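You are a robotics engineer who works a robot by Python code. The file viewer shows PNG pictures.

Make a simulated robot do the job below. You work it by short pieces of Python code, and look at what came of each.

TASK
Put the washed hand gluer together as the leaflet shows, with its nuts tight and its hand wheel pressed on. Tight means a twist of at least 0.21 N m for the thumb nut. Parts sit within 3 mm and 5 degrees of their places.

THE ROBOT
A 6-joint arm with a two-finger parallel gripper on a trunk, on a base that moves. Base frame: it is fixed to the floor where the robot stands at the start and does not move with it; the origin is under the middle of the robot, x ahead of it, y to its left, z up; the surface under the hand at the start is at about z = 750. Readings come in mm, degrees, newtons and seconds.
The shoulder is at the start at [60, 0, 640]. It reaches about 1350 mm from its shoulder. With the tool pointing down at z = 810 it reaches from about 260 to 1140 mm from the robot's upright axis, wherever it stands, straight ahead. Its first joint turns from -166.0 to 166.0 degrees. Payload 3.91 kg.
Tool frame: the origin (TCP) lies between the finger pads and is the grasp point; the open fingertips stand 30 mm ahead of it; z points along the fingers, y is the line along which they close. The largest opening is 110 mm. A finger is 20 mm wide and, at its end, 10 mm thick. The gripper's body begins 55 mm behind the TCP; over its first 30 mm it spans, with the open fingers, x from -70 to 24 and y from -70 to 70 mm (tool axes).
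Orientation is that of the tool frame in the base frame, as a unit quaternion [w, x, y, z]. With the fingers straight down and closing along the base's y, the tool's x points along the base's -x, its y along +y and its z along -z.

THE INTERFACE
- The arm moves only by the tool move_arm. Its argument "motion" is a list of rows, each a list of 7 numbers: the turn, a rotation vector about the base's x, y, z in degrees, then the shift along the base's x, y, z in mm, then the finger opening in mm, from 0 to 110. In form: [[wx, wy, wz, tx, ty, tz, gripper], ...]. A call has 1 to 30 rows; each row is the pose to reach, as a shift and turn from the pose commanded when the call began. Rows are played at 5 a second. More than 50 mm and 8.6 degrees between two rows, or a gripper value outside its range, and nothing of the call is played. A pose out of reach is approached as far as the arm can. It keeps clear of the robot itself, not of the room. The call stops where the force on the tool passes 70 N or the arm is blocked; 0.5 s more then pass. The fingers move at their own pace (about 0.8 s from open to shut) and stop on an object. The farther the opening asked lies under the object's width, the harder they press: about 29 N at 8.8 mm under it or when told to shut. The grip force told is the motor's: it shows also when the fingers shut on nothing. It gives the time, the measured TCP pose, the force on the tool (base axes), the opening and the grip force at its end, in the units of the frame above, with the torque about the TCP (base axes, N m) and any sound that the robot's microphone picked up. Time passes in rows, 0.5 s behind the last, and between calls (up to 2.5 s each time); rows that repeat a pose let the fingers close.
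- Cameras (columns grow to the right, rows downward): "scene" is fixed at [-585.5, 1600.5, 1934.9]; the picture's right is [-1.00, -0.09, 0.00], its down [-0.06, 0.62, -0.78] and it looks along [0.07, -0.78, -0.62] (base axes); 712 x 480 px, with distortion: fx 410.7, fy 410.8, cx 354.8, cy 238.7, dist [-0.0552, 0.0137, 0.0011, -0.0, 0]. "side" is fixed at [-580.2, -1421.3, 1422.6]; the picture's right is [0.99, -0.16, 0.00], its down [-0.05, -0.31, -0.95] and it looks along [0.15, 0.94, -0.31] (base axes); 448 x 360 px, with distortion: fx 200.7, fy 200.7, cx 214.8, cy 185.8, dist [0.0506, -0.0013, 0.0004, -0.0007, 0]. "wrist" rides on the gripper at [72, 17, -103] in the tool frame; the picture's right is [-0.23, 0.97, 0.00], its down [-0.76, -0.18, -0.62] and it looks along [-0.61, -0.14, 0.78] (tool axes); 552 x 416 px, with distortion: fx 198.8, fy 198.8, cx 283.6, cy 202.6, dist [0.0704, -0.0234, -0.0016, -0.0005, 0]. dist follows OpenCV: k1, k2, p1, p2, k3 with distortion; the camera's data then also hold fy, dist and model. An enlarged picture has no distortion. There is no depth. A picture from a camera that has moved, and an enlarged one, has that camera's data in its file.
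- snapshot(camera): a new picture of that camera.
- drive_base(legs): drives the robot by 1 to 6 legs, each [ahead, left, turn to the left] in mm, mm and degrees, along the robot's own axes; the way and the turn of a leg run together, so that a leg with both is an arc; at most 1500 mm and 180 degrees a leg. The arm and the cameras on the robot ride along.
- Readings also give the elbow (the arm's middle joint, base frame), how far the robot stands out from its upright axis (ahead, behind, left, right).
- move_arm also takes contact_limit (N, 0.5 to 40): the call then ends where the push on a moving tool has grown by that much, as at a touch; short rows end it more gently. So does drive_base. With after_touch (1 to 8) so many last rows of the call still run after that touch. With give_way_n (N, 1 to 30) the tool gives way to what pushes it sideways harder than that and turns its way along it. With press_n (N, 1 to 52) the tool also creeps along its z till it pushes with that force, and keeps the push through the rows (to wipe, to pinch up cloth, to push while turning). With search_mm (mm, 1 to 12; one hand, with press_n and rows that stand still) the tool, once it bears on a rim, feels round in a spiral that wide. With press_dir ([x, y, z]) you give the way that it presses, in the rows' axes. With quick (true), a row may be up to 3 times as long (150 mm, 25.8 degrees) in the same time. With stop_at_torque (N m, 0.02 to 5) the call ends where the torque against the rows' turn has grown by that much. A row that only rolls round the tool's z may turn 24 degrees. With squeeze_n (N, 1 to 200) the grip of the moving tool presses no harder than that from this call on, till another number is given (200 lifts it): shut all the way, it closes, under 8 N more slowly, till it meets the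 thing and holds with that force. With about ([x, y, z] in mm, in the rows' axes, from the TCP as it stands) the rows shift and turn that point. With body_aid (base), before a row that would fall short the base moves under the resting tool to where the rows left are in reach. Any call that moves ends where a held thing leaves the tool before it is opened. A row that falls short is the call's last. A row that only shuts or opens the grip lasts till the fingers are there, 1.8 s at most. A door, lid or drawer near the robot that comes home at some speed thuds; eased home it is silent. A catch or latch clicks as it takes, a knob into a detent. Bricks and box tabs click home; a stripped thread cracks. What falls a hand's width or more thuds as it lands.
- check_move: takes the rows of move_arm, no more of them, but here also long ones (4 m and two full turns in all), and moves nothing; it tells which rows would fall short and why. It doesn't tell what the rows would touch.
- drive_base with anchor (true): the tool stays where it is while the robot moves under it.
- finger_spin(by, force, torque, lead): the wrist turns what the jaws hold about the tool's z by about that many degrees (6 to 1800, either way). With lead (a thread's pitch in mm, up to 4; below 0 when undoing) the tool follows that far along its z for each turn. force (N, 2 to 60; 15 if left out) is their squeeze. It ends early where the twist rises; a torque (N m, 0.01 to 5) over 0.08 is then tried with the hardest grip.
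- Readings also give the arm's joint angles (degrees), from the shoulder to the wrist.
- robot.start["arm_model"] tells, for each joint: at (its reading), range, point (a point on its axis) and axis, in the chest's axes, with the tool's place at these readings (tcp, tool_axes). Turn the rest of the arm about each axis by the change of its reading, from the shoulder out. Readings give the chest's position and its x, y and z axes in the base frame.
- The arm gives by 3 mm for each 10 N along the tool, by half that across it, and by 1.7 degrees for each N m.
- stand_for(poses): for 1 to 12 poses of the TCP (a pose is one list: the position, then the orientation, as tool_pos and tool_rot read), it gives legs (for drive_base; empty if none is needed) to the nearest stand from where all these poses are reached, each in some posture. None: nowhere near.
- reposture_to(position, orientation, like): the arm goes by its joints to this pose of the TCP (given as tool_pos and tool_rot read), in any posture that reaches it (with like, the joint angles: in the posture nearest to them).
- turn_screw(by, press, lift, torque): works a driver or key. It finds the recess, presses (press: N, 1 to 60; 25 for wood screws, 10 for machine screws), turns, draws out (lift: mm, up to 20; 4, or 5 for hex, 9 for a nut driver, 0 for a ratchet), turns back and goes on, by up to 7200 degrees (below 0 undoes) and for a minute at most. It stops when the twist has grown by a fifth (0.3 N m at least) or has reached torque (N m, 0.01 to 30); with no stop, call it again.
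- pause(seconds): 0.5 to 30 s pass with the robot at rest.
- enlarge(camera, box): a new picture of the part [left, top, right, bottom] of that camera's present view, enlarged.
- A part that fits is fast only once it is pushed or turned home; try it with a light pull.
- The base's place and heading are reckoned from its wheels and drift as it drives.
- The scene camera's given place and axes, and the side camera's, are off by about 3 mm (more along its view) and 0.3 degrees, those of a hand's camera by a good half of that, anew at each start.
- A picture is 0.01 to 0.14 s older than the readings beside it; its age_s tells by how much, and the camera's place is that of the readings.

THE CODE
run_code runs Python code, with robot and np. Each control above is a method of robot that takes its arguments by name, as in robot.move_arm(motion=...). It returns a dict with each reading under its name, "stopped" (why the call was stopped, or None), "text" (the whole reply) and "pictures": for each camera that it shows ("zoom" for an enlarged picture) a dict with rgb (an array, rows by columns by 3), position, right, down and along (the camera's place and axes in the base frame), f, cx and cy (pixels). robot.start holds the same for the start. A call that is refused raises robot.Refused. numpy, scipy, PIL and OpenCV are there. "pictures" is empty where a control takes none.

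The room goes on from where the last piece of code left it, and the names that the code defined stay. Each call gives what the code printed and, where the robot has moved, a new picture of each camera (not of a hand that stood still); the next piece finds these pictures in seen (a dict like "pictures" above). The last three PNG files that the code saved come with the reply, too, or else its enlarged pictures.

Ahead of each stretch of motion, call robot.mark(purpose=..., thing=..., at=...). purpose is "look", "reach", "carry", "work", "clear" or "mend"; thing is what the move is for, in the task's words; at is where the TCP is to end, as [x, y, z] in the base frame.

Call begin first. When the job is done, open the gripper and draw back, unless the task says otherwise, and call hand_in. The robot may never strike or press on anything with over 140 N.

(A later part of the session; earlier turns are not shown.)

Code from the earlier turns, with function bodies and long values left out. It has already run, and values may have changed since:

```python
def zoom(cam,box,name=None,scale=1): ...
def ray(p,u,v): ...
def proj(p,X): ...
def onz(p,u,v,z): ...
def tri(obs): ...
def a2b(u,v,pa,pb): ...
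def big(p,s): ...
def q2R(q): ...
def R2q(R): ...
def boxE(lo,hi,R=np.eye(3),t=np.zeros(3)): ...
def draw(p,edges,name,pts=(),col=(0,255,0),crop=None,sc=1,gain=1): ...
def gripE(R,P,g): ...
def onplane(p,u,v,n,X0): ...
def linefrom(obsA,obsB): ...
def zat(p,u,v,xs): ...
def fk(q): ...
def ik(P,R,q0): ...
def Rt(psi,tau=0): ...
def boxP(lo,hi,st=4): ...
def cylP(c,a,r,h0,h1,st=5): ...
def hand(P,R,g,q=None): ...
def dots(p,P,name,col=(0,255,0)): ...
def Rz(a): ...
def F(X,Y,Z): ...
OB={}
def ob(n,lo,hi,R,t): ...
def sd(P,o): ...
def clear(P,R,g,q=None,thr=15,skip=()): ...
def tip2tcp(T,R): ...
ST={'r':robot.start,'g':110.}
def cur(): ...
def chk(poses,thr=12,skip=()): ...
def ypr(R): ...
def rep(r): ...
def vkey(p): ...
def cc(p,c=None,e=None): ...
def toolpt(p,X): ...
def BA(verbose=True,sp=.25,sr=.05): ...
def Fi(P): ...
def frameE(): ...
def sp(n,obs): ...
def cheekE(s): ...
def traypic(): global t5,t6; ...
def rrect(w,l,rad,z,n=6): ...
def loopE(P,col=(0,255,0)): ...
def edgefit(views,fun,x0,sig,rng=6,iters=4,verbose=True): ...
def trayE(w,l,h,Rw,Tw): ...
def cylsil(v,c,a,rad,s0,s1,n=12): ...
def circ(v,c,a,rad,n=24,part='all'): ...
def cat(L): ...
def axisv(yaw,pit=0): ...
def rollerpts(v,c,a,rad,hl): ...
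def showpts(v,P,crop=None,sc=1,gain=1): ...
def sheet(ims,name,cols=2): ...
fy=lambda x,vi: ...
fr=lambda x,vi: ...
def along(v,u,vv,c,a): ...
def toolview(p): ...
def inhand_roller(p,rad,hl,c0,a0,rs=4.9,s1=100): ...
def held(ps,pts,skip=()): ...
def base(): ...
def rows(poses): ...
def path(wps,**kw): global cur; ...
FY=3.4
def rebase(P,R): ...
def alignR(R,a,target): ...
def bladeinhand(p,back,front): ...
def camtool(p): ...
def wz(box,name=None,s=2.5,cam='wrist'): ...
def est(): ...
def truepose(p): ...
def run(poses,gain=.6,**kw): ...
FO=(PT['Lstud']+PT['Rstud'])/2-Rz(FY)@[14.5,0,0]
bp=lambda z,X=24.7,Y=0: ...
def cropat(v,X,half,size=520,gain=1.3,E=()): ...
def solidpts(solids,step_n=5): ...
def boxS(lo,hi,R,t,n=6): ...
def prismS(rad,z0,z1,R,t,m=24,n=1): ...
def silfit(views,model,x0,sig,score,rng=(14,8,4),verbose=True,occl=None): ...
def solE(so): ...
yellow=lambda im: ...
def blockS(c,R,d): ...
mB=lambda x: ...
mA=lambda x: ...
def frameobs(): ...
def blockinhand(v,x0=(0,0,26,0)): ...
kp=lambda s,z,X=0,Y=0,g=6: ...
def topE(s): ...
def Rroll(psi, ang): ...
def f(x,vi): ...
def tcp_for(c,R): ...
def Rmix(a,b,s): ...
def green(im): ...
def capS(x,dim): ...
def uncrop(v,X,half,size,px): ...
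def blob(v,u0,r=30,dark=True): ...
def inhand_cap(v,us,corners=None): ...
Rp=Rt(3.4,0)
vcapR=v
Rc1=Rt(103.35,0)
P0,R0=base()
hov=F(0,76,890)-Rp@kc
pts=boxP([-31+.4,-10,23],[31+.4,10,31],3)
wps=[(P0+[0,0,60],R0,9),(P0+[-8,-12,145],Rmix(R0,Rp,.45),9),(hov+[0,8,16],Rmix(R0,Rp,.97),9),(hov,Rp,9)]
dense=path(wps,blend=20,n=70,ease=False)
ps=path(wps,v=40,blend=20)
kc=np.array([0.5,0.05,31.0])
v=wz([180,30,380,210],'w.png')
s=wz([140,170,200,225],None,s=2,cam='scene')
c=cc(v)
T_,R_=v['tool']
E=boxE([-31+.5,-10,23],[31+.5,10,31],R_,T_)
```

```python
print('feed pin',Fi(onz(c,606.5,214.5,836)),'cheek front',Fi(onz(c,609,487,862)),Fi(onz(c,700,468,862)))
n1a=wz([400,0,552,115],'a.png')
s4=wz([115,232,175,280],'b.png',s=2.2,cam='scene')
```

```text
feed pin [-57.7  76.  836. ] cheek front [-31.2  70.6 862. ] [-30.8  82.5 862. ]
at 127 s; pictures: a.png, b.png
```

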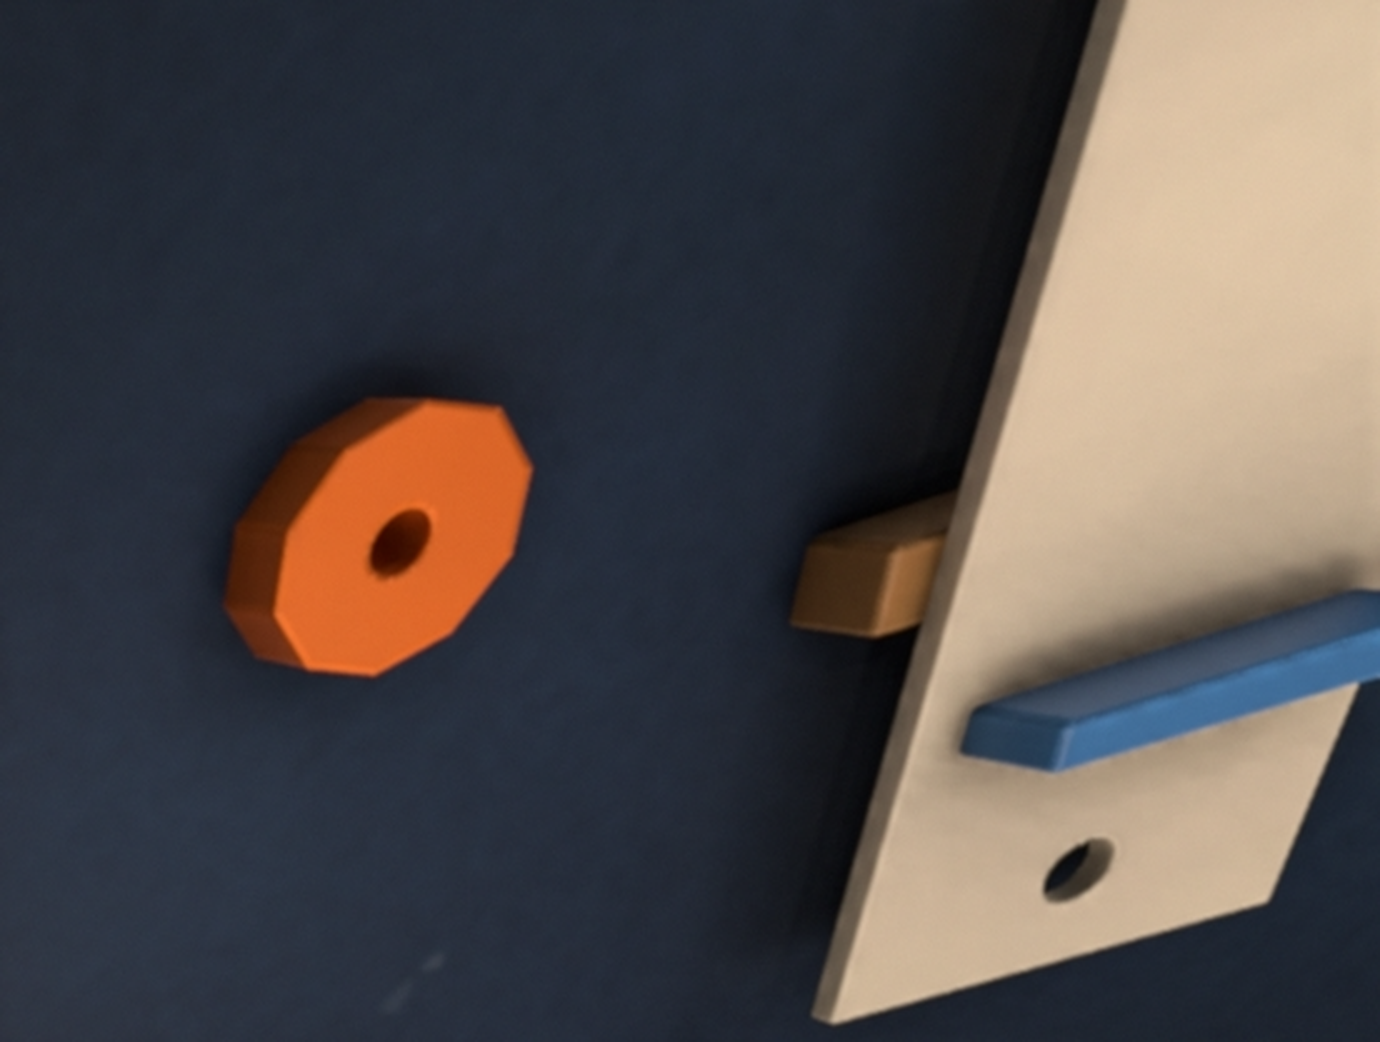

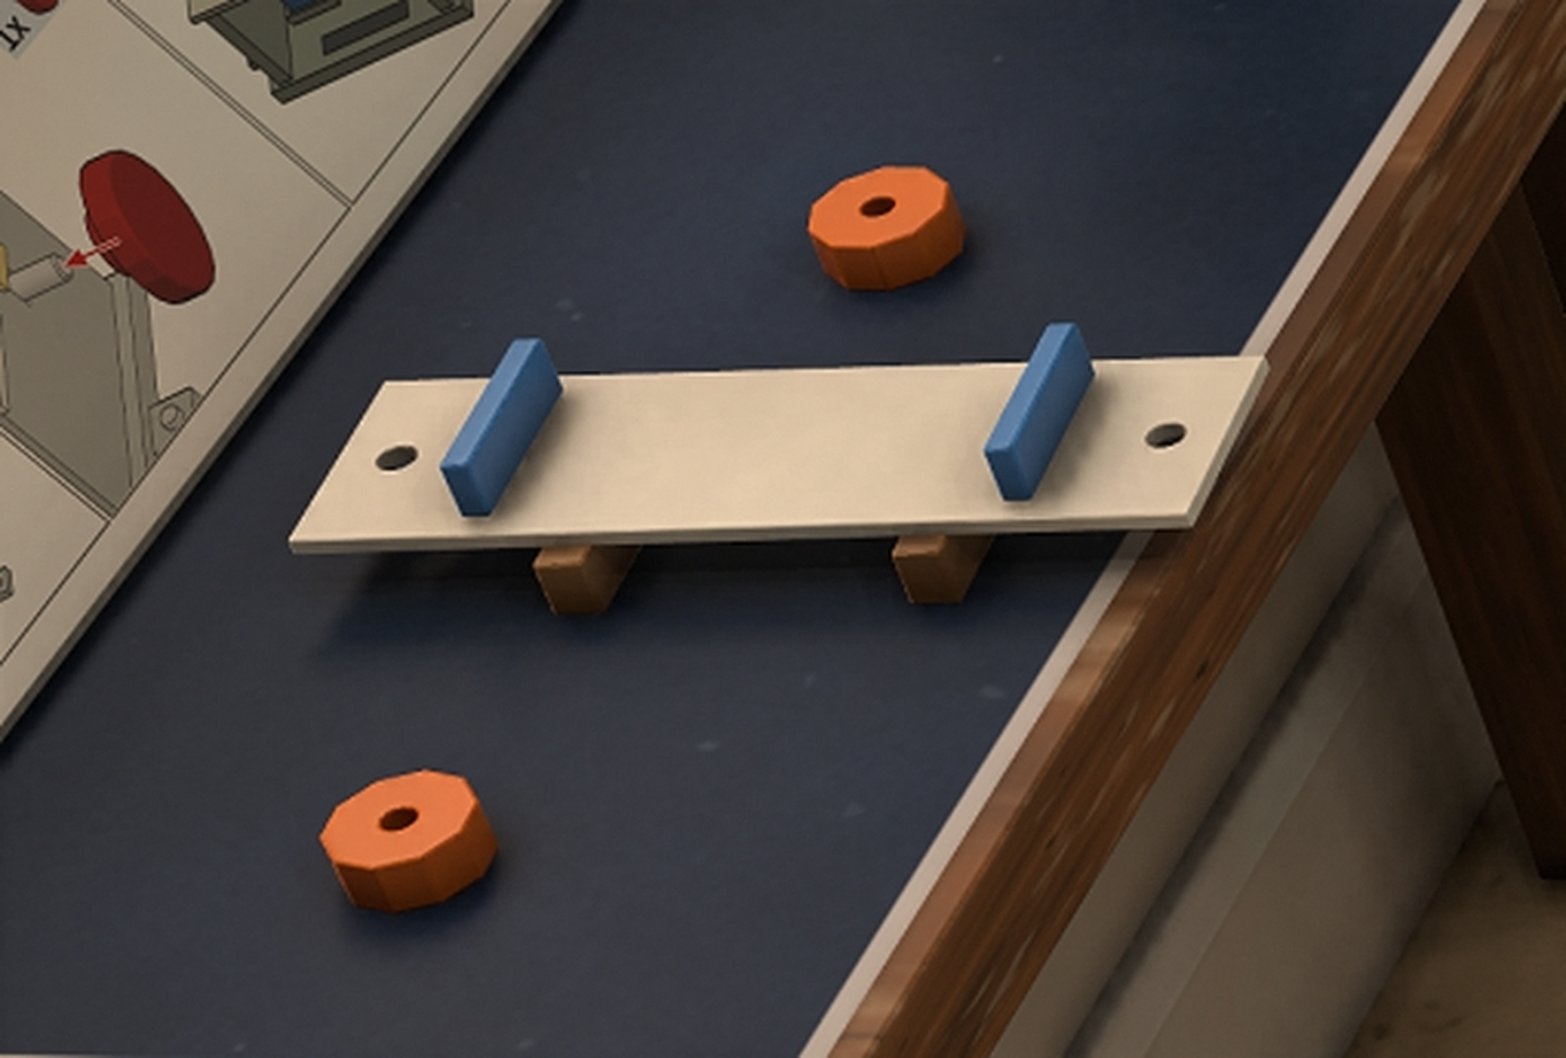

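```python
zs=[886,883.5,881.5,879.5,876.5,873,870,868,865,862.5,860.5]
ps=[(F(-.4,75.8,z)-Rp@kc,Rp,9) for z in zs]
r=run(ps,contact_limit=7)
v=wz([180,30,380,210],'w.png');T_,R_=v['tool'];print('cap centre',Fi(T_+R_@kc));vcapL=v
```

```text
stop: stopped in row 11: the force on the tool changed by as much as was asked; the commanded pose now lies on the row's line, as far along as the tool got | tcp [520.7  68.6 893.3] tip [520.8  68.6 863.3] psi,tau,roll [3.55, 0.11, -0.0] F [0.1, -0.9, 0.2] T [0.01, 0.01, -0.01] gap 18.7 gf 26.8
    joints allow a turn about the tool's z of: [160.0, -170.0] / stopped in row 11: the force on the tool changed by as much as was asked; the commanded pose now lies on the row's line, as far along as the tool got
   est [520.3  68.4 894.3] frame [ -0.6  75.8 894.3] [3.64, 0.16, -0.11] err [-0.7  0.   2.8]
cap centre [ -1.2  75.7 863.6]
at 130 s; pictures: scene, wrist, side, w.png
```

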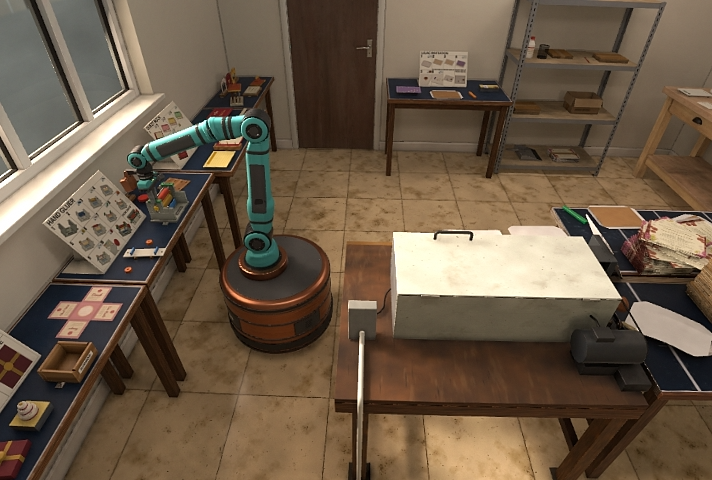

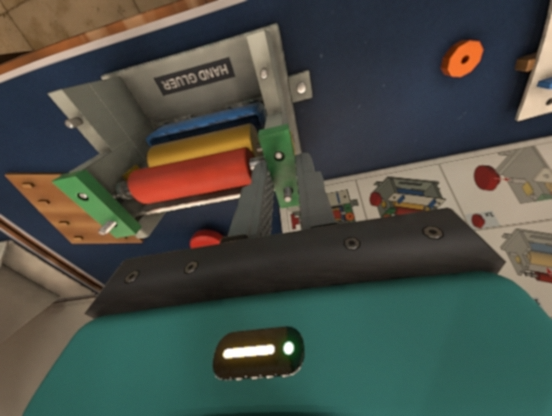

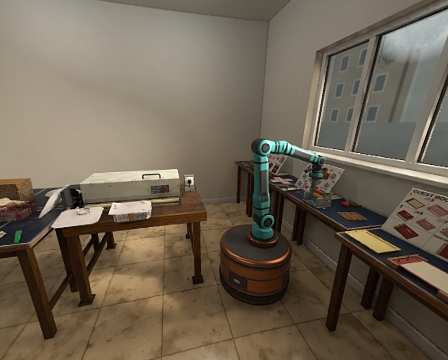

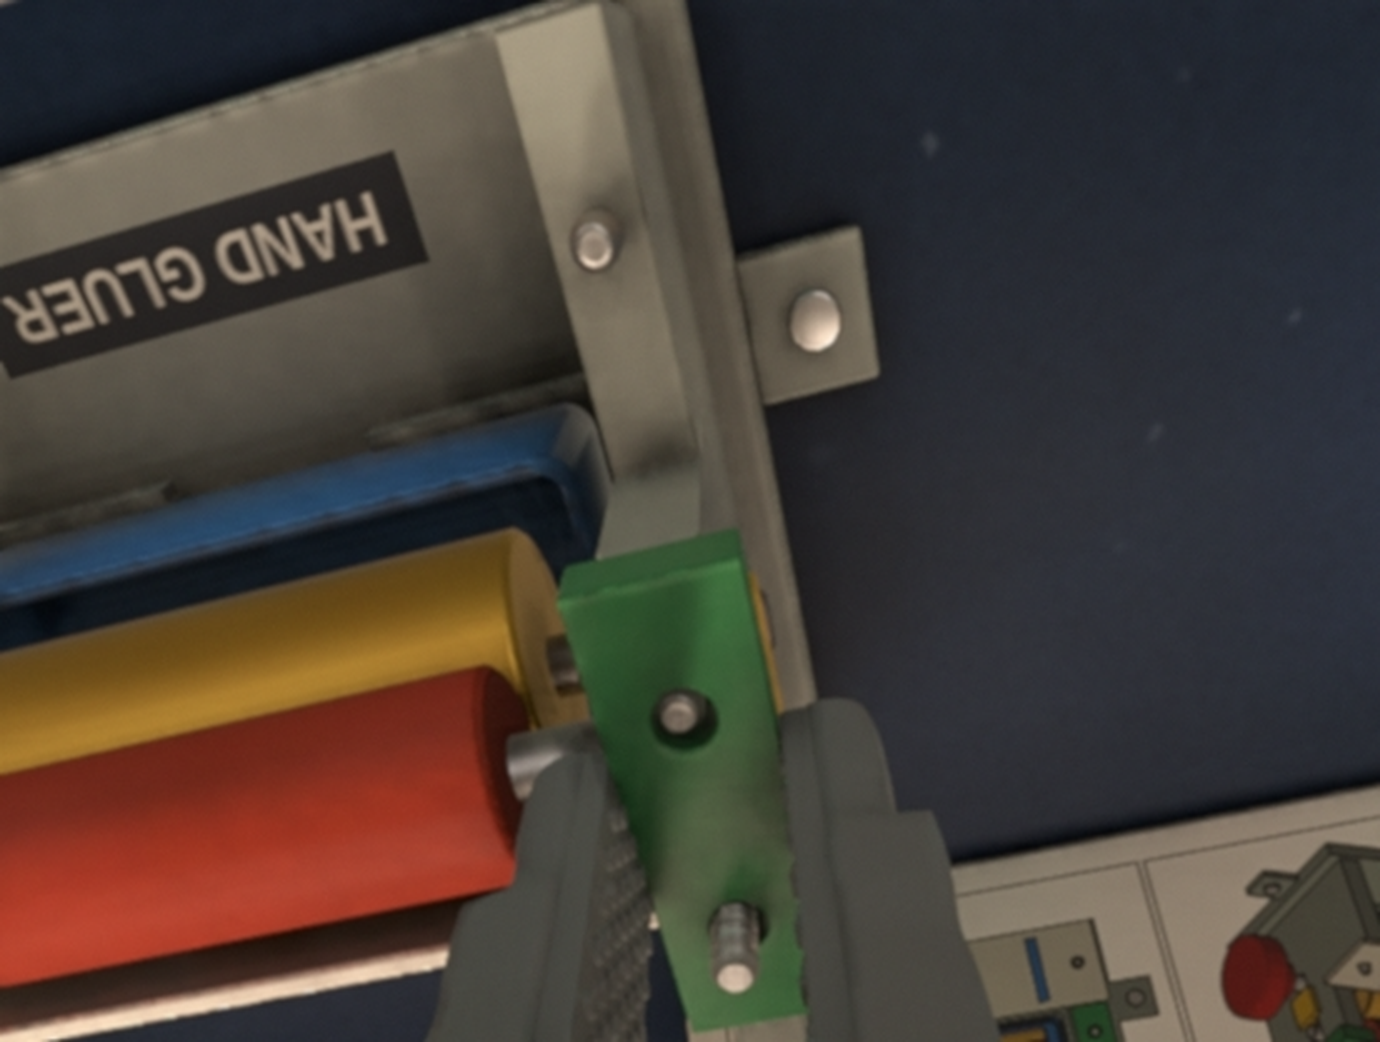

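```python
n1b=wz([420,10,552,110],None)
st=wz([80,210,130,250],'a.png',s=2.5)
c=cc(n1a);cs_=cc(s4)
print(tri([(c,401,541),(cs_,877,206)]))
for z in (762,764,766):
    Vv=np.array([onz(c,*u,z) for u in [(428,401),(501,407),(532,466),(514,554),(453,633),(375,675),(307,668),(274,611),(287,534),(350,447)]])
    m=Vv.mean(0);d=Vv-m;an=np.degrees(np.angle(np.exp(10j*np.arctan2(d[:,1],d[:,0])).mean()))/10
    print(z,m,np.linalg.norm(d,axis=1).mean().round(2),'vertex angle',an.round(1),'scene',onz(cs_,877,206,z),onz(cs_,399,818,z))
# height from a vertical edge
for top,bot in (((274,611),(225,602)),((307,668),(257,657)),((428,401),(370,399))):
    B=onz(c,*bot,750);o,d=ray(c,*top);t=((B-o)[:2]@d[:2])/(d[:2]@d[:2]);print('h',(o+t*d)-B)
for nm,us in (('nut1',[(808,222),(819,199),(849,175),(889,166),(928,168),(949,186),(941,211),(908,234),(868,247),(829,243)]),('nut2',[(320,838),(335,807),(376,783),(423,770),(461,777),(478,799),(464,829),(423,856),(374,868),(333,861)])):
    Vv=np.array([onz(cs_,*u,764) for u in us]);m=Vv.mean(0);d=Vv-m;print(nm,m,np.linalg.norm(d,axis=1).round(1),np.degrees(np.angle(np.exp(10j*np.arctan2(d[:,1],d[:,0])).mean()))/10)
```

```text
(array([493.4, 244.3, 760.7]), [0.88, 0.88])
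762 [492.5 243.  762. ] 13.94 vertex angle 3.8 scene [493.3 245.7 762. ] [492.1 435.3 762. ]
764 [492.2 241.8 764. ] 13.83 vertex angle 3.8 scene [491.4 248.  764. ] [490.2 437.3 764. ]
766 [491.9 240.6 766. ] 13.72 vertex angle 3.8 scene [489.6 250.4 766. ] [488.4 439.3 766. ]
h [ 0.  -0.  11.3]
h [-0.   0.  11.4]
h [ 0.1 -0.  11.3]
nut1 [491.2 247.7 764. ] [13.7 13.4 14.4 13.5 13.6 13.7 13.9 13.8 14.3 13.7] -1.7257872123774969
nut2 [490.2 437.4 764. ] [13.8 14.1 13.5 13.9 13.7 14.  14.1 14.  14.  14. ] -7.03323268987821
at 130 s; pictures: a.png
```

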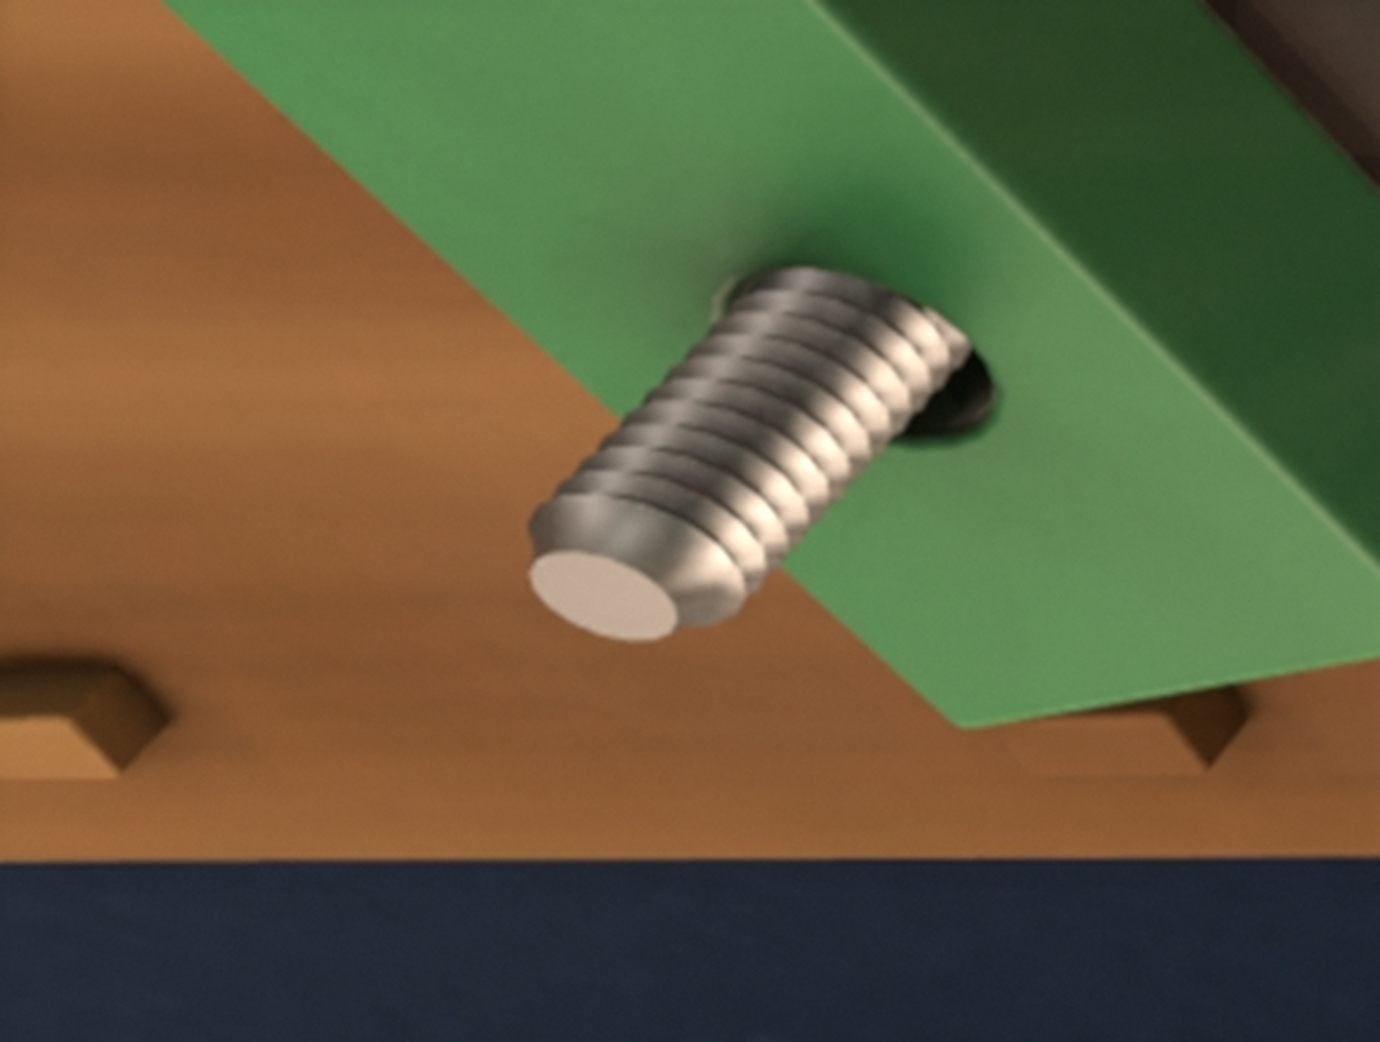

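```python
ob('capL',[-31,66,862],[31,86,871],Rz(FY),FO)
ob('feed',[-88,-26,750],[88,26,768],Rz(8),[470.5,323,0]);ob('fence',[-58,-22,750],[58,22,782],Rz(8),[470.5,323,0])
for k in('cheekL','cheekR'): OB[k][0][0]=-31
P0,R0=base();Rn=Rt(3.8,0);n1=np.array([493.0,243.8,0])
ST['g']=42
wps=[(P0+[0,0,36],R0,42),(P0+[-15,85,36],Rn,42),(n1+[0,-4,868],Rn,42),(n1+[0,0,818],Rn,42)]
chk(path(wps,blend=18,n=70,ease=False)[7:],thr=25)
print(clear(n1+[0,0,783],Rn,42,q=ik(n1+[0,0,783],Rn,np.array(ST['r']['joint angles'])),thr=30))
```

```text
rows 63 q end [-29.3  -5.3   0.  122.9  -0.   62.5  25.5] near {'fing/studL': (18.8, 5), 'fing/capL': (24.0, 0)}
{'fing/table': 3.0, 'fing/feed': 20.5, 'fing/fence': 21.9}
at 130 s; pictures: none, as the robot has not moved
```

```python
robot.mark(purpose="clear",thing="second green cap",at=(P0+[0,0,36]).round(1).tolist())
r=run([(P0,R0,38)])
robot.mark(purpose="reach",thing="first thumb nut",at=[493,243.8,783])
r=run(path(wps,v=40,blend=18))
v=wz([220,80,350,200],'w.png');vn1=v
f1=wz([330,0,552,200],'a.png')
```

```text
stop: None | tcp [520.6  68.7 893.2] tip [520.7  68.7 863.2] psi,tau,roll [3.55, 0.11, -0.0] F [-0.2, -0.1, -0.5] T [-0.01, 0.02, 0.01] gap 38.1 gf 0.1
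    mean force: [0.04, -0.02, 0.3] / joints allow a turn about the tool's z of: [160.0, -170.0]
   est [520.2  68.4 894.2] frame [ -0.7  75.9 894.2] [3.64, 0.11, -0.11] err [-0.1  0.1 -0.1]
stop: None | tcp [492.7 243.6 817.5] tip [492.7 243.7 787.5] psi,tau,roll [3.67, 0.0, 0.11] F [0.0, 0.3, 0.0] T [-0.02, -0.01, 0.02] gap 41.9 gf 0.0
    joints allow a turn about the tool's z of: [140.0, -190.0]
   est [492.3 243.5 816.8] frame [-18.2 252.3 816.8] [3.58, 0.05, 0.11] err [-0.7 -0.3 -1.2]
at 133 s; pictures: scene, wrist, side, w.png, a.png
```

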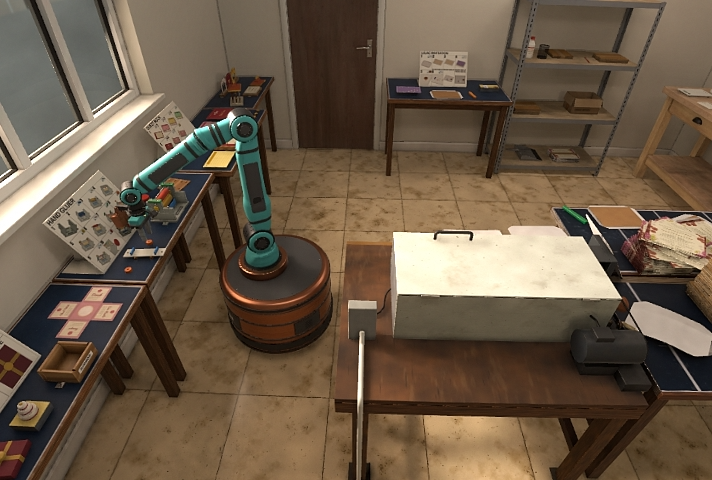

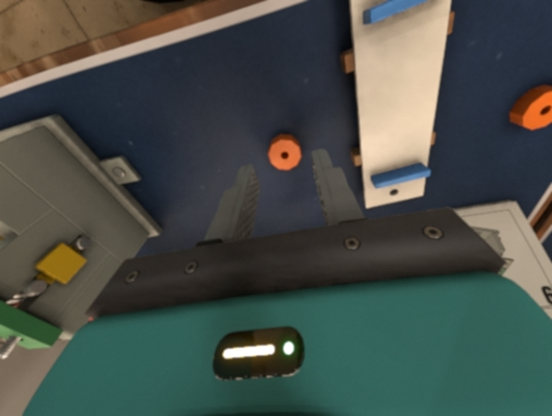

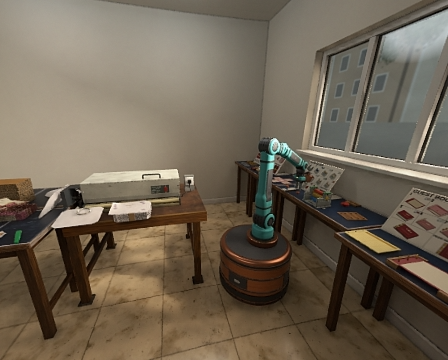

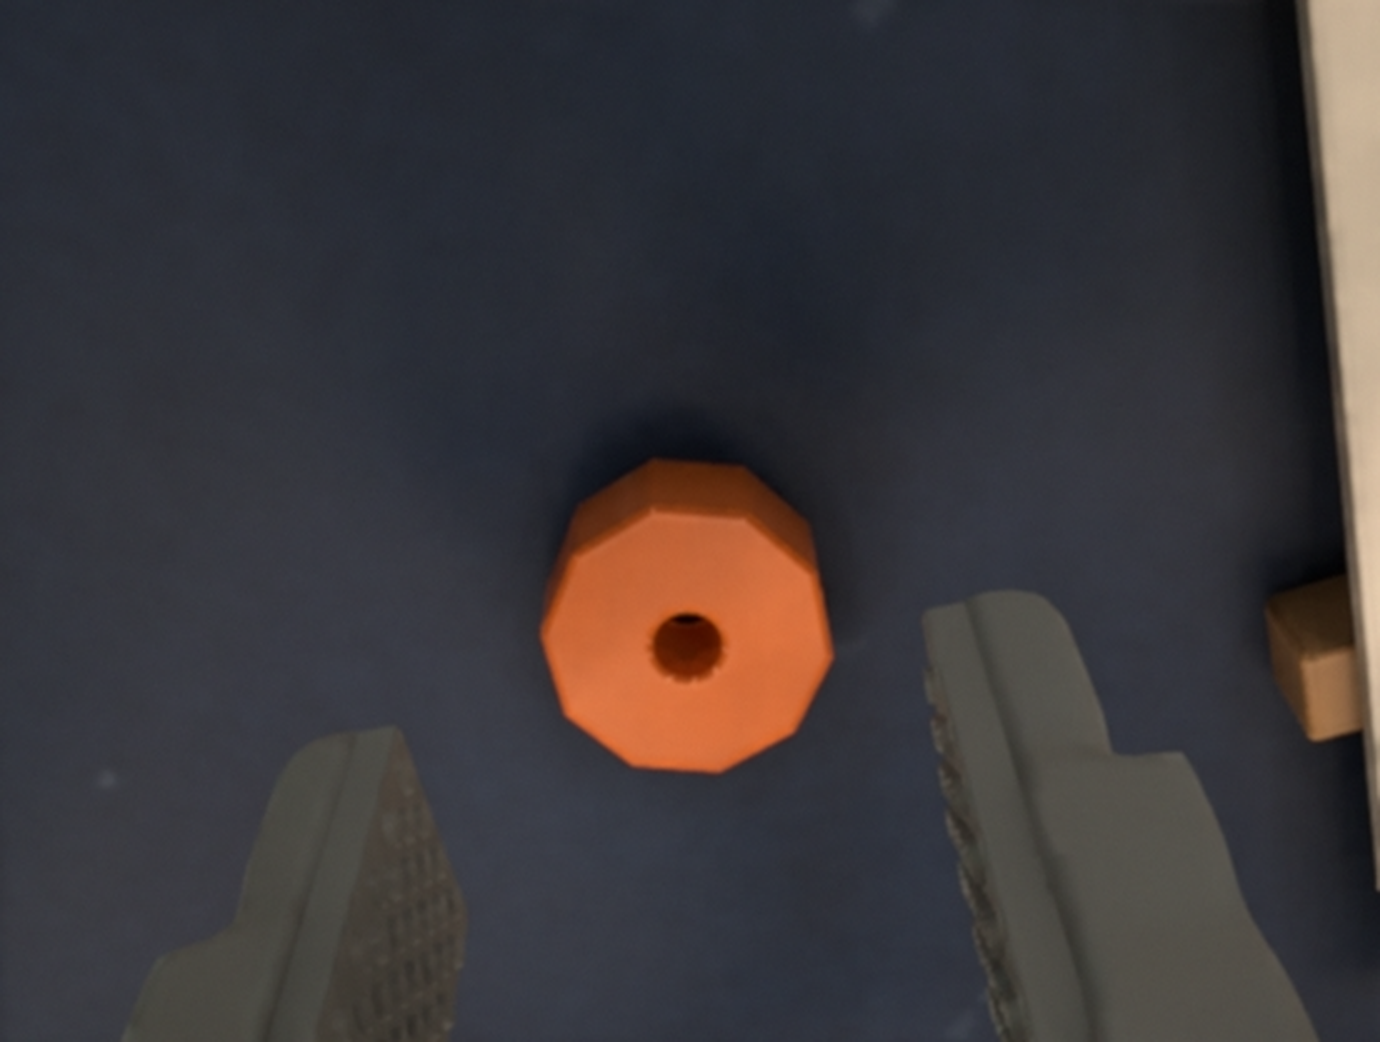

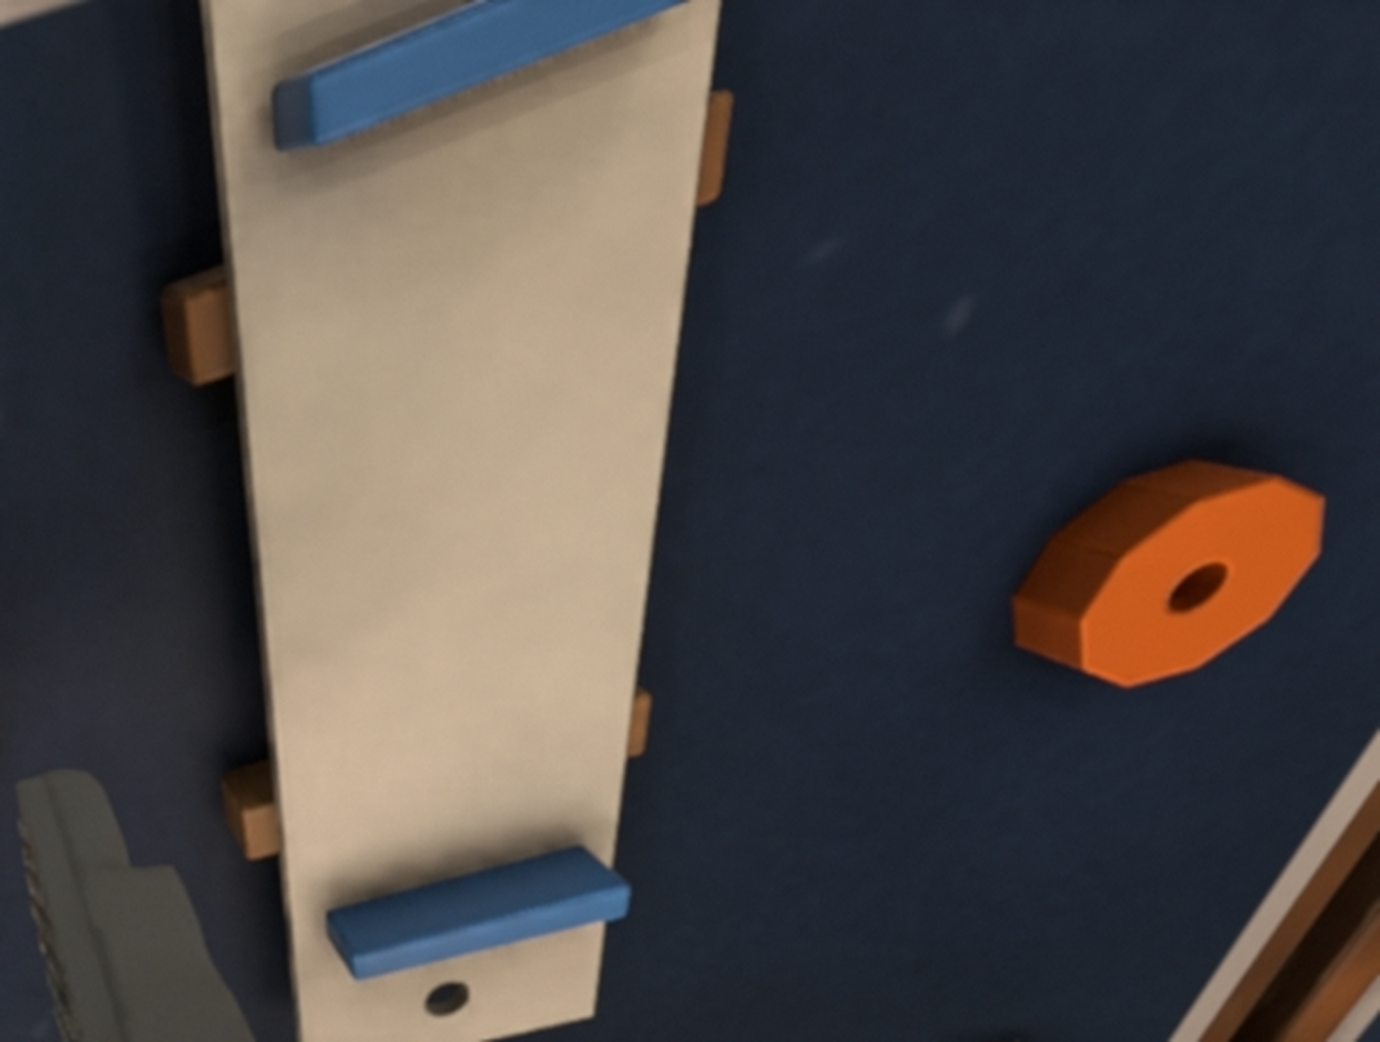

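```python
def deca(c,us,z):
    Vv=np.array([onz(c,*u,z) for u in us]);m=Vv.mean(0);d=Vv-m
    return m,np.linalg.norm(d,axis=1).mean().round(2),round(np.degrees(np.angle(np.exp(10j*np.arctan2(d[:,1],d[:,0])).mean()))/10,1)
c=cc(v);us=[(654,509),(748,516),(817,576),(833,657),(796,731),(720,772),(633,767),(566,716),(542,637),(576,554)]
for z in(761,761.5,762,763): print(z,deca(c,us,z),onz(c,687,648,z))
print(v['tool'][0])
for top,bot in (((654,509),(654,460)),((748,516),(742,466))):
    B=onz(c,*bot,750);o,d=ray(c,*top);t=((B-o)[:2]@d[:2])/(d[:2]@d[:2]);print('h',(o+t*d)-B)
c2_=cc(f1);print('nut2',deca(c2_,[(1274,475),(1324,496),(1320,553),(1271,620),(1196,668),(1127,686),(1083,668),(1080,617),(1124,553),(1197,501)],762),tri([(c2_,1198,587),(cc(s4),399,818)]))
```

```text
761 (array([492.7, 244.3, 761. ]), np.float64(13.91), np.float64(3.7)) [492.8 244.1 761. ]
761.5 (array([492.5, 244.3, 761.5]), np.float64(13.87), np.float64(3.7)) [492.6 244.2 761.5]
762 (array([492.3, 244.3, 762. ]), np.float64(13.82), np.float64(3.7)) [492.3 244.2 762. ]
763 (array([491.8, 244.4, 763. ]), np.float64(13.74), np.float64(3.7)) [491.9 244.3 763. ]
[492.1 243.4 816.6]
h [ 0.   0.1 12.4]
h [ 0.   0.2 12.7]
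nut2 (array([490.9, 432.1, 762. ]), np.float64(14.1), np.float64(-8.7)) (array([492.3, 434.2, 760.7]), [0.73, 0.73])
at 133 s; pictures: none, as the robot has not moved
```

```python
Rn=Rt(3.7,0)
ps=path([([492.7,244.3,783.5],Rn,36)],v=20)
r=run(ps)
v=wz([230,100,340,210],'w.png')
```

```text
stop: None | tcp [493.3 245.1 783.7] tip [493.3 245.2 753.7] psi,tau,roll [3.67, 0.0, 0.11] F [-0.7, 0.2, 0.8] T [0.03, 0.01, 0.01] gap 36.2 gf 0.0
    joints allow a turn about the tool's z of: [140.0, -190.0]
   est [493.8 244.8 783.9] frame [-16.7 253.5 783.9] [3.64, -0.12, 0.04] err [1.1 0.5 0.4]
at 134 s; pictures: scene, wrist, side, w.png
```

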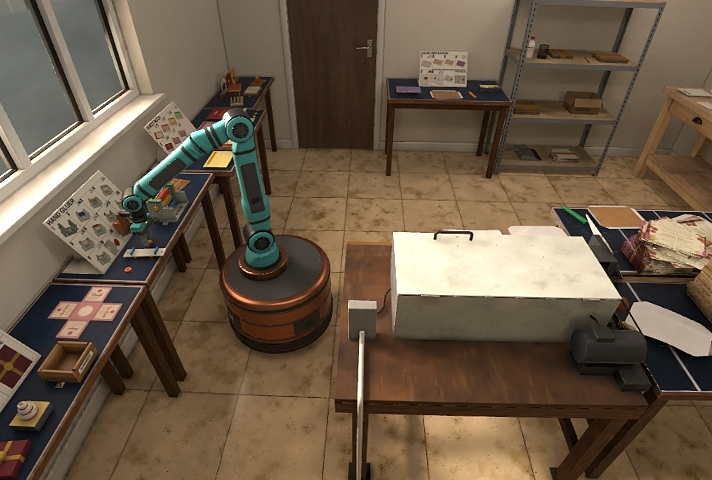

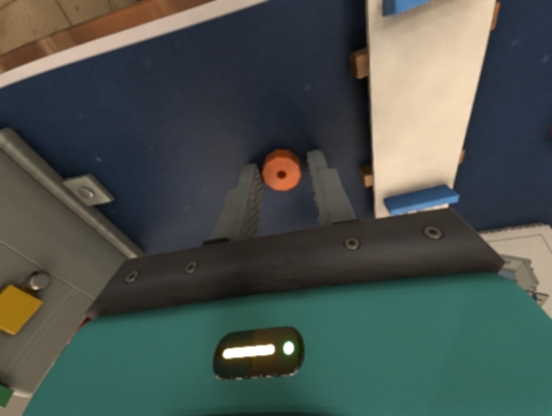

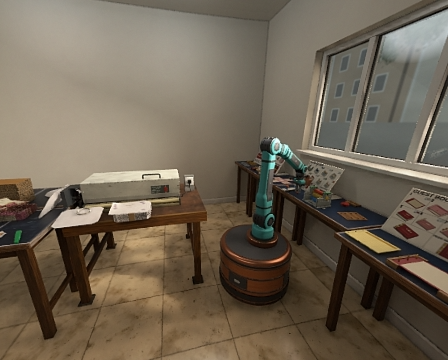

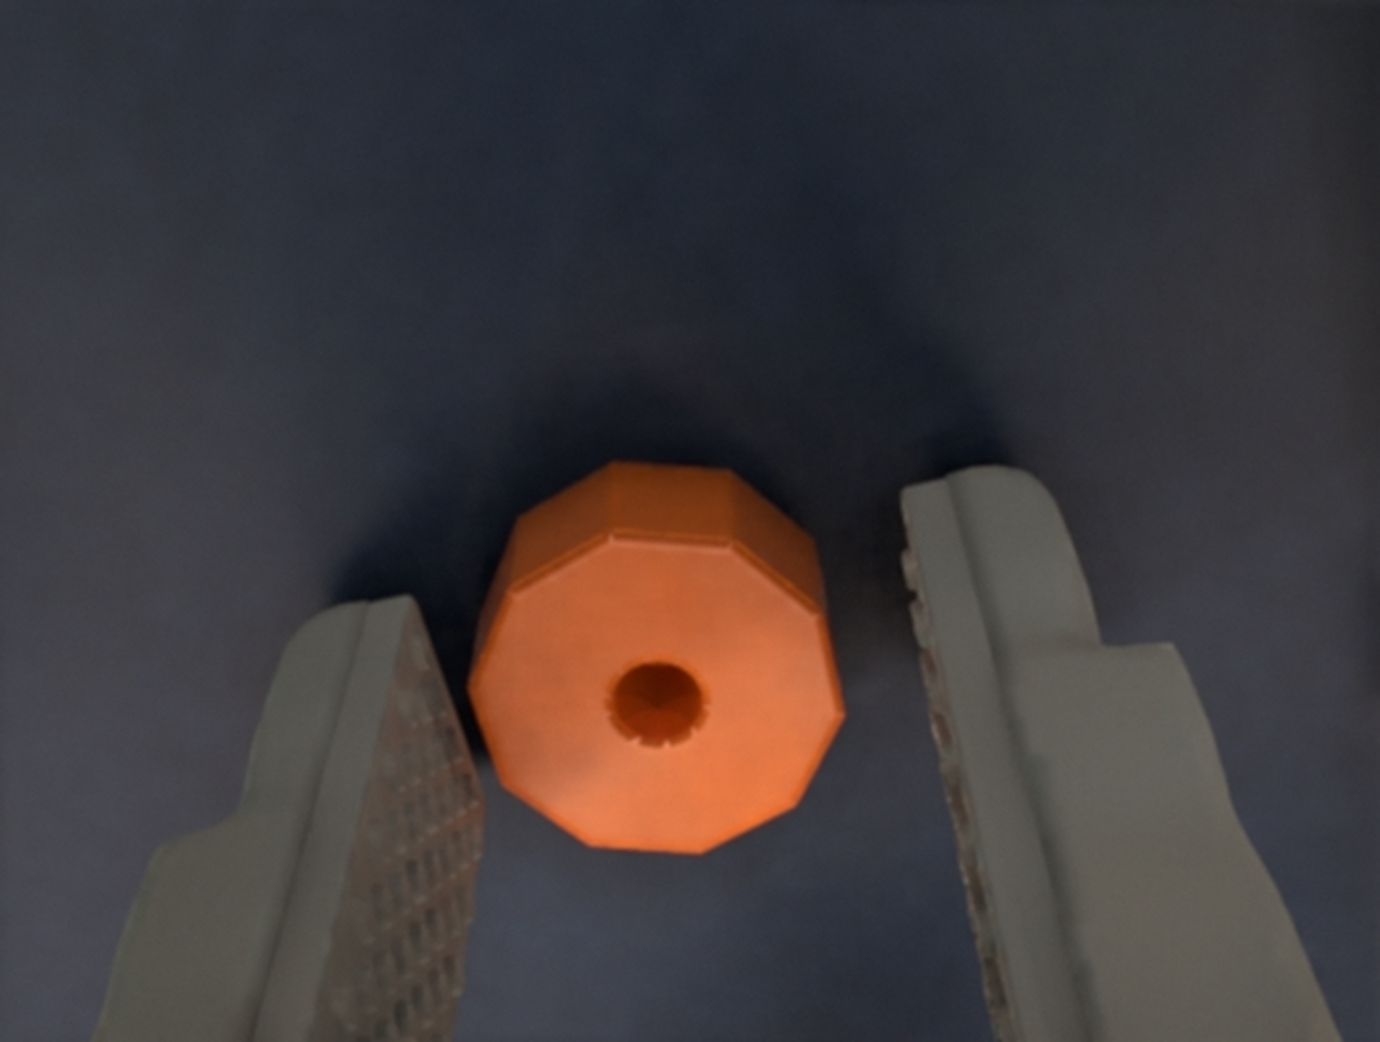

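```python
tv=toolview(v);us=[(611,533),(734,540),(824,611),(845,714),(796,805),(705,853),(591,846),(503,785),(470,688),(511,590)]
for z in(20,21,22,23,24): print(z,deca(tv,us,z),onz(tv,657,703,z))
ub=[(612,462),(729,469),(813,536),(517,517)]
for z in(32,33,34,35): 
    B=np.array([onz(tv,*u,z) for u in ub]);print(z,B[:,:2].round(1).tolist(),np.linalg.norm(B[2]-B[3]).round(2),'expect',28*np.sin(np.radians(54)))
print(v['tool'][0],tri([(cc(v),657,703),(cc(s4),877,206)]),tri([(cc(v),657,703),(cc(n1a),401,541),(cc(vn1),687,648)]))
```

```text
20 (array([ 2.2, -1.1, 20. ]), np.float64(13.76), np.float64(-0.5)) [ 2.1 -1.2 20. ]
21 (array([ 1.6, -1.2, 21. ]), np.float64(13.87), np.float64(-0.5)) [ 1.6 -1.4 21. ]
22 (array([ 1.1, -1.4, 22. ]), np.float64(13.98), np.float64(-0.5)) [ 1.  -1.5 22. ]
23 (array([ 0.5, -1.5, 23. ]), np.float64(14.1), np.float64(-0.5)) [ 0.4 -1.7 23. ]
24 (array([-0.1, -1.6, 24. ]), np.float64(14.21), np.float64(-0.5)) [-0.1 -1.8 24. ]
32 [[15.9, -1.5], [13.4, 6.8], [6.7, 11.9], [13.3, -9.5]] 22.31 expect 22.65247584249853
33 [[15.4, -1.6], [12.9, 6.7], [6.2, 11.8], [12.8, -9.7]] 22.48 expect 22.65247584249853
34 [[15.0, -1.7], [12.5, 6.7], [5.7, 11.8], [12.4, -9.9]] 22.65 expect 22.65247584249853
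35 [[14.6, -1.9], [12.1, 6.6], [5.3, 11.8], [12.0, -10.1]] 22.81 expect 22.65247584249853
[493.9 244.6 784. ] (array([495. , 242.9, 759.5]), [0.5, 0.5]) (array([492.7, 243.5, 761.6]), [0.64, 0.33, 0.67])
at 134 s; pictures: none, as the robot has not moved
```

```python
P0,R0=base();P1=P0+R0@np.array([1.05,-1.2,0])
r=run([(P1,R0,32),(P1,R0,15),(P1,R0,15)])
v=wz([230,100,340,210],'w.png')
```

```text
stop: None | tcp [493.5 244.5 783.9] tip [493.4 244.6 753.9] psi,tau,roll [3.67, -0.11, 0.12] F [-1.0, -0.4, 0.2] T [0.02, 0.0, 0.0] gap 25.2 gf 28.7
    mean force: [0.11, -0.14, 0.33] / joints allow a turn about the tool's z of: [140.0, -190.0]
   est [492.1 243.8 784.4] frame [-18.4 252.6 784.4] [3.64, -0.15, -0.0] err [-0.3  0.5  0.6]
at 135 s; pictures: scene, wrist, side, w.png
```

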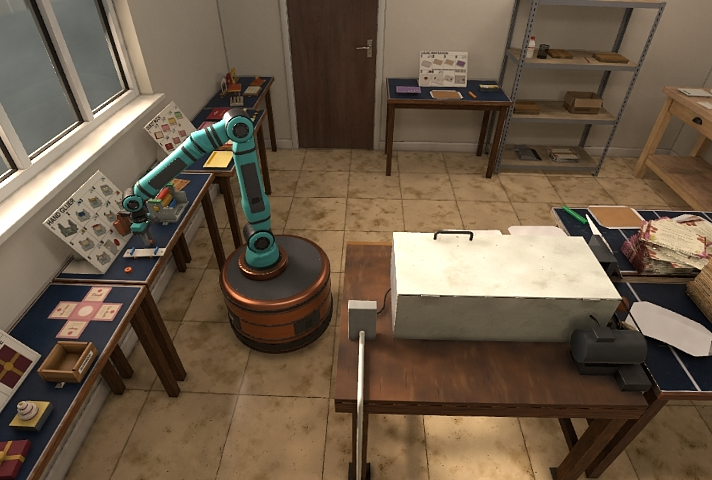

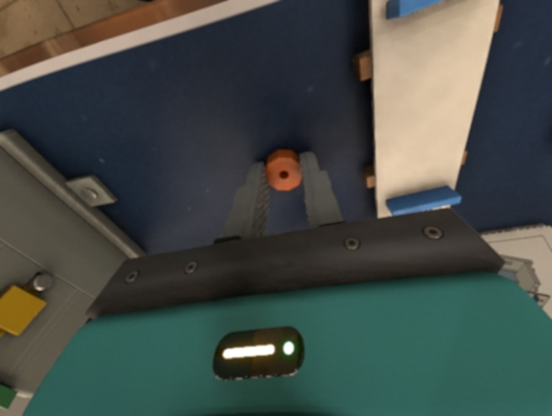

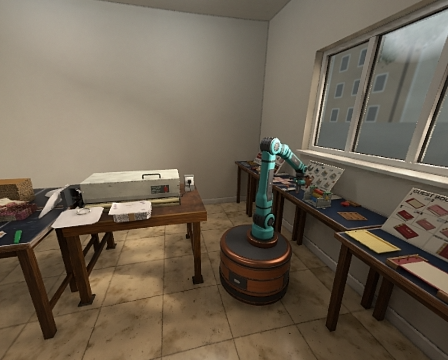

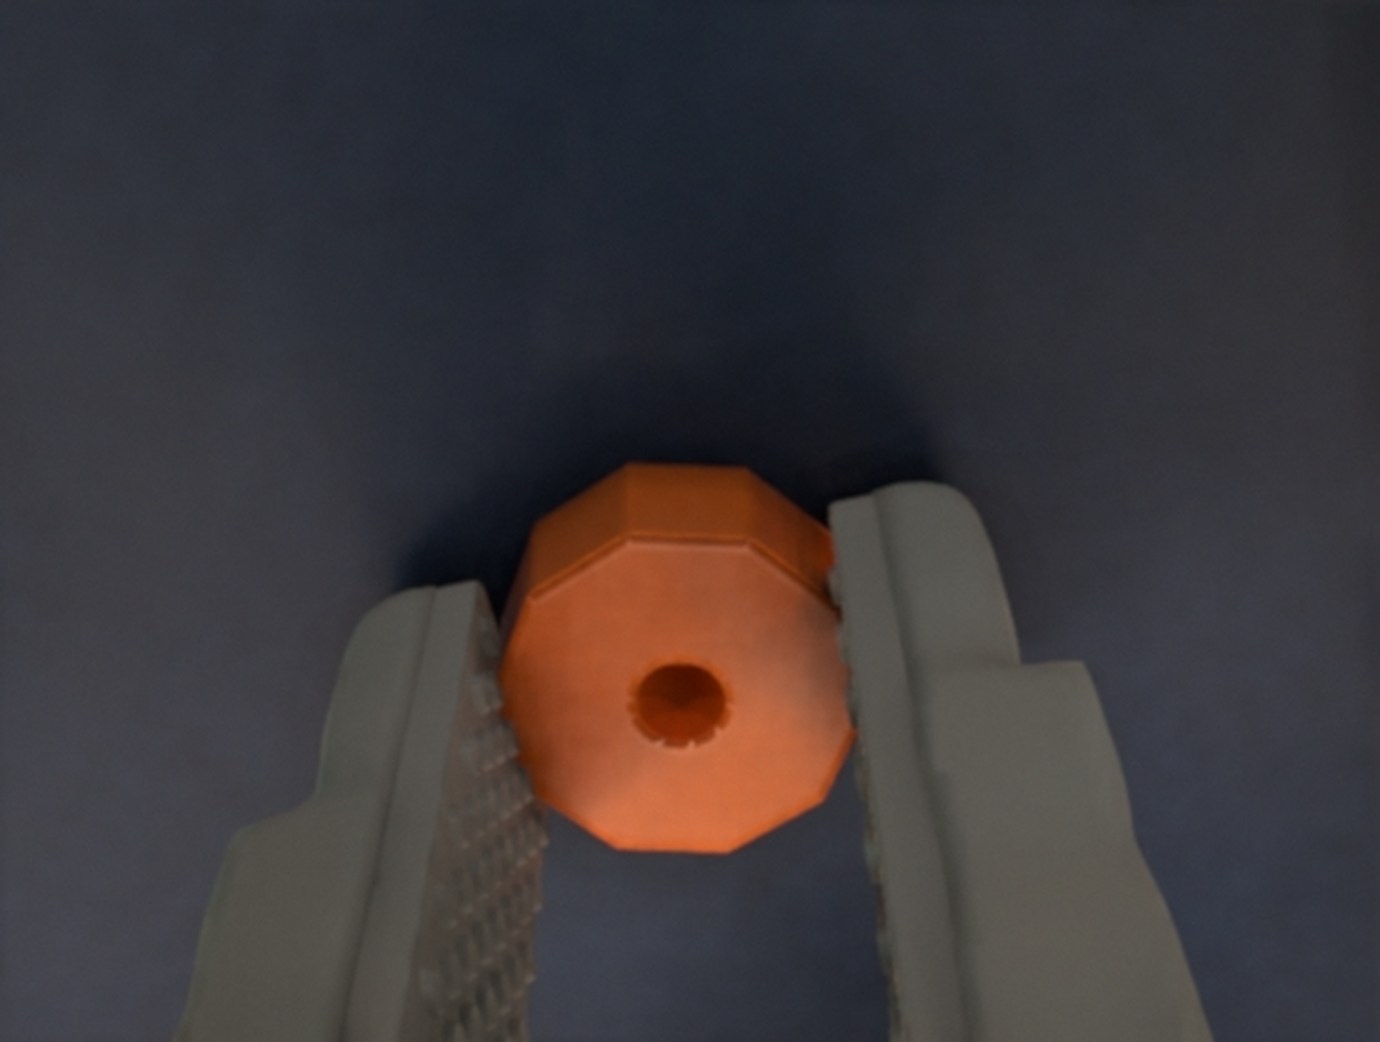

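```python
tv=toolview(v)
u,ab=blob(v,(681,705),r=70);print(u,ab,onz(tv,*u,22),'dia',max(ab)*((onz(tv,*u,22)-tv['position'])@tv['along'])/tv['f'])
print([onz(tv,*u,22)[:2].round(2).tolist() for u in ((627,534),(751,538),(729,853),(616,850))],[onz(tv,*u,34)[:2].round(2).tolist() for u in ((628,464),(747,467))])
for vv,us in ((vcapR,[(737,972),(680,705),(591,236)]),(vcapL,[(735,975),(679,712),(594,246)])):
    c=cc(vv);print([Fi(onz(c,*u,z)).round(2).tolist() for u,z in zip(us,(881.5,869,836))])
s=wz([140,170,200,225],'s.png',s=2,cam='scene');sC=s
```

```text
[678.7 702.4] (79.4, 91.8) [ 0.7  0.  22. ] dia 6.807969809796244
[[14.64, -0.41], [12.38, 7.96], [-13.44, 0.82], [-11.15, -7.75]] [[14.6, -0.6], [12.35, 8.01]]
[[13.51, -76.38, 881.5], [-15.42, -76.38, 869.0], [-57.88, -76.73, 836.0]]
[[13.7, 75.21, 881.5], [-15.27, 75.07, 869.0], [-57.97, 74.78, 836.0]]
at 135 s; pictures: s.png
```

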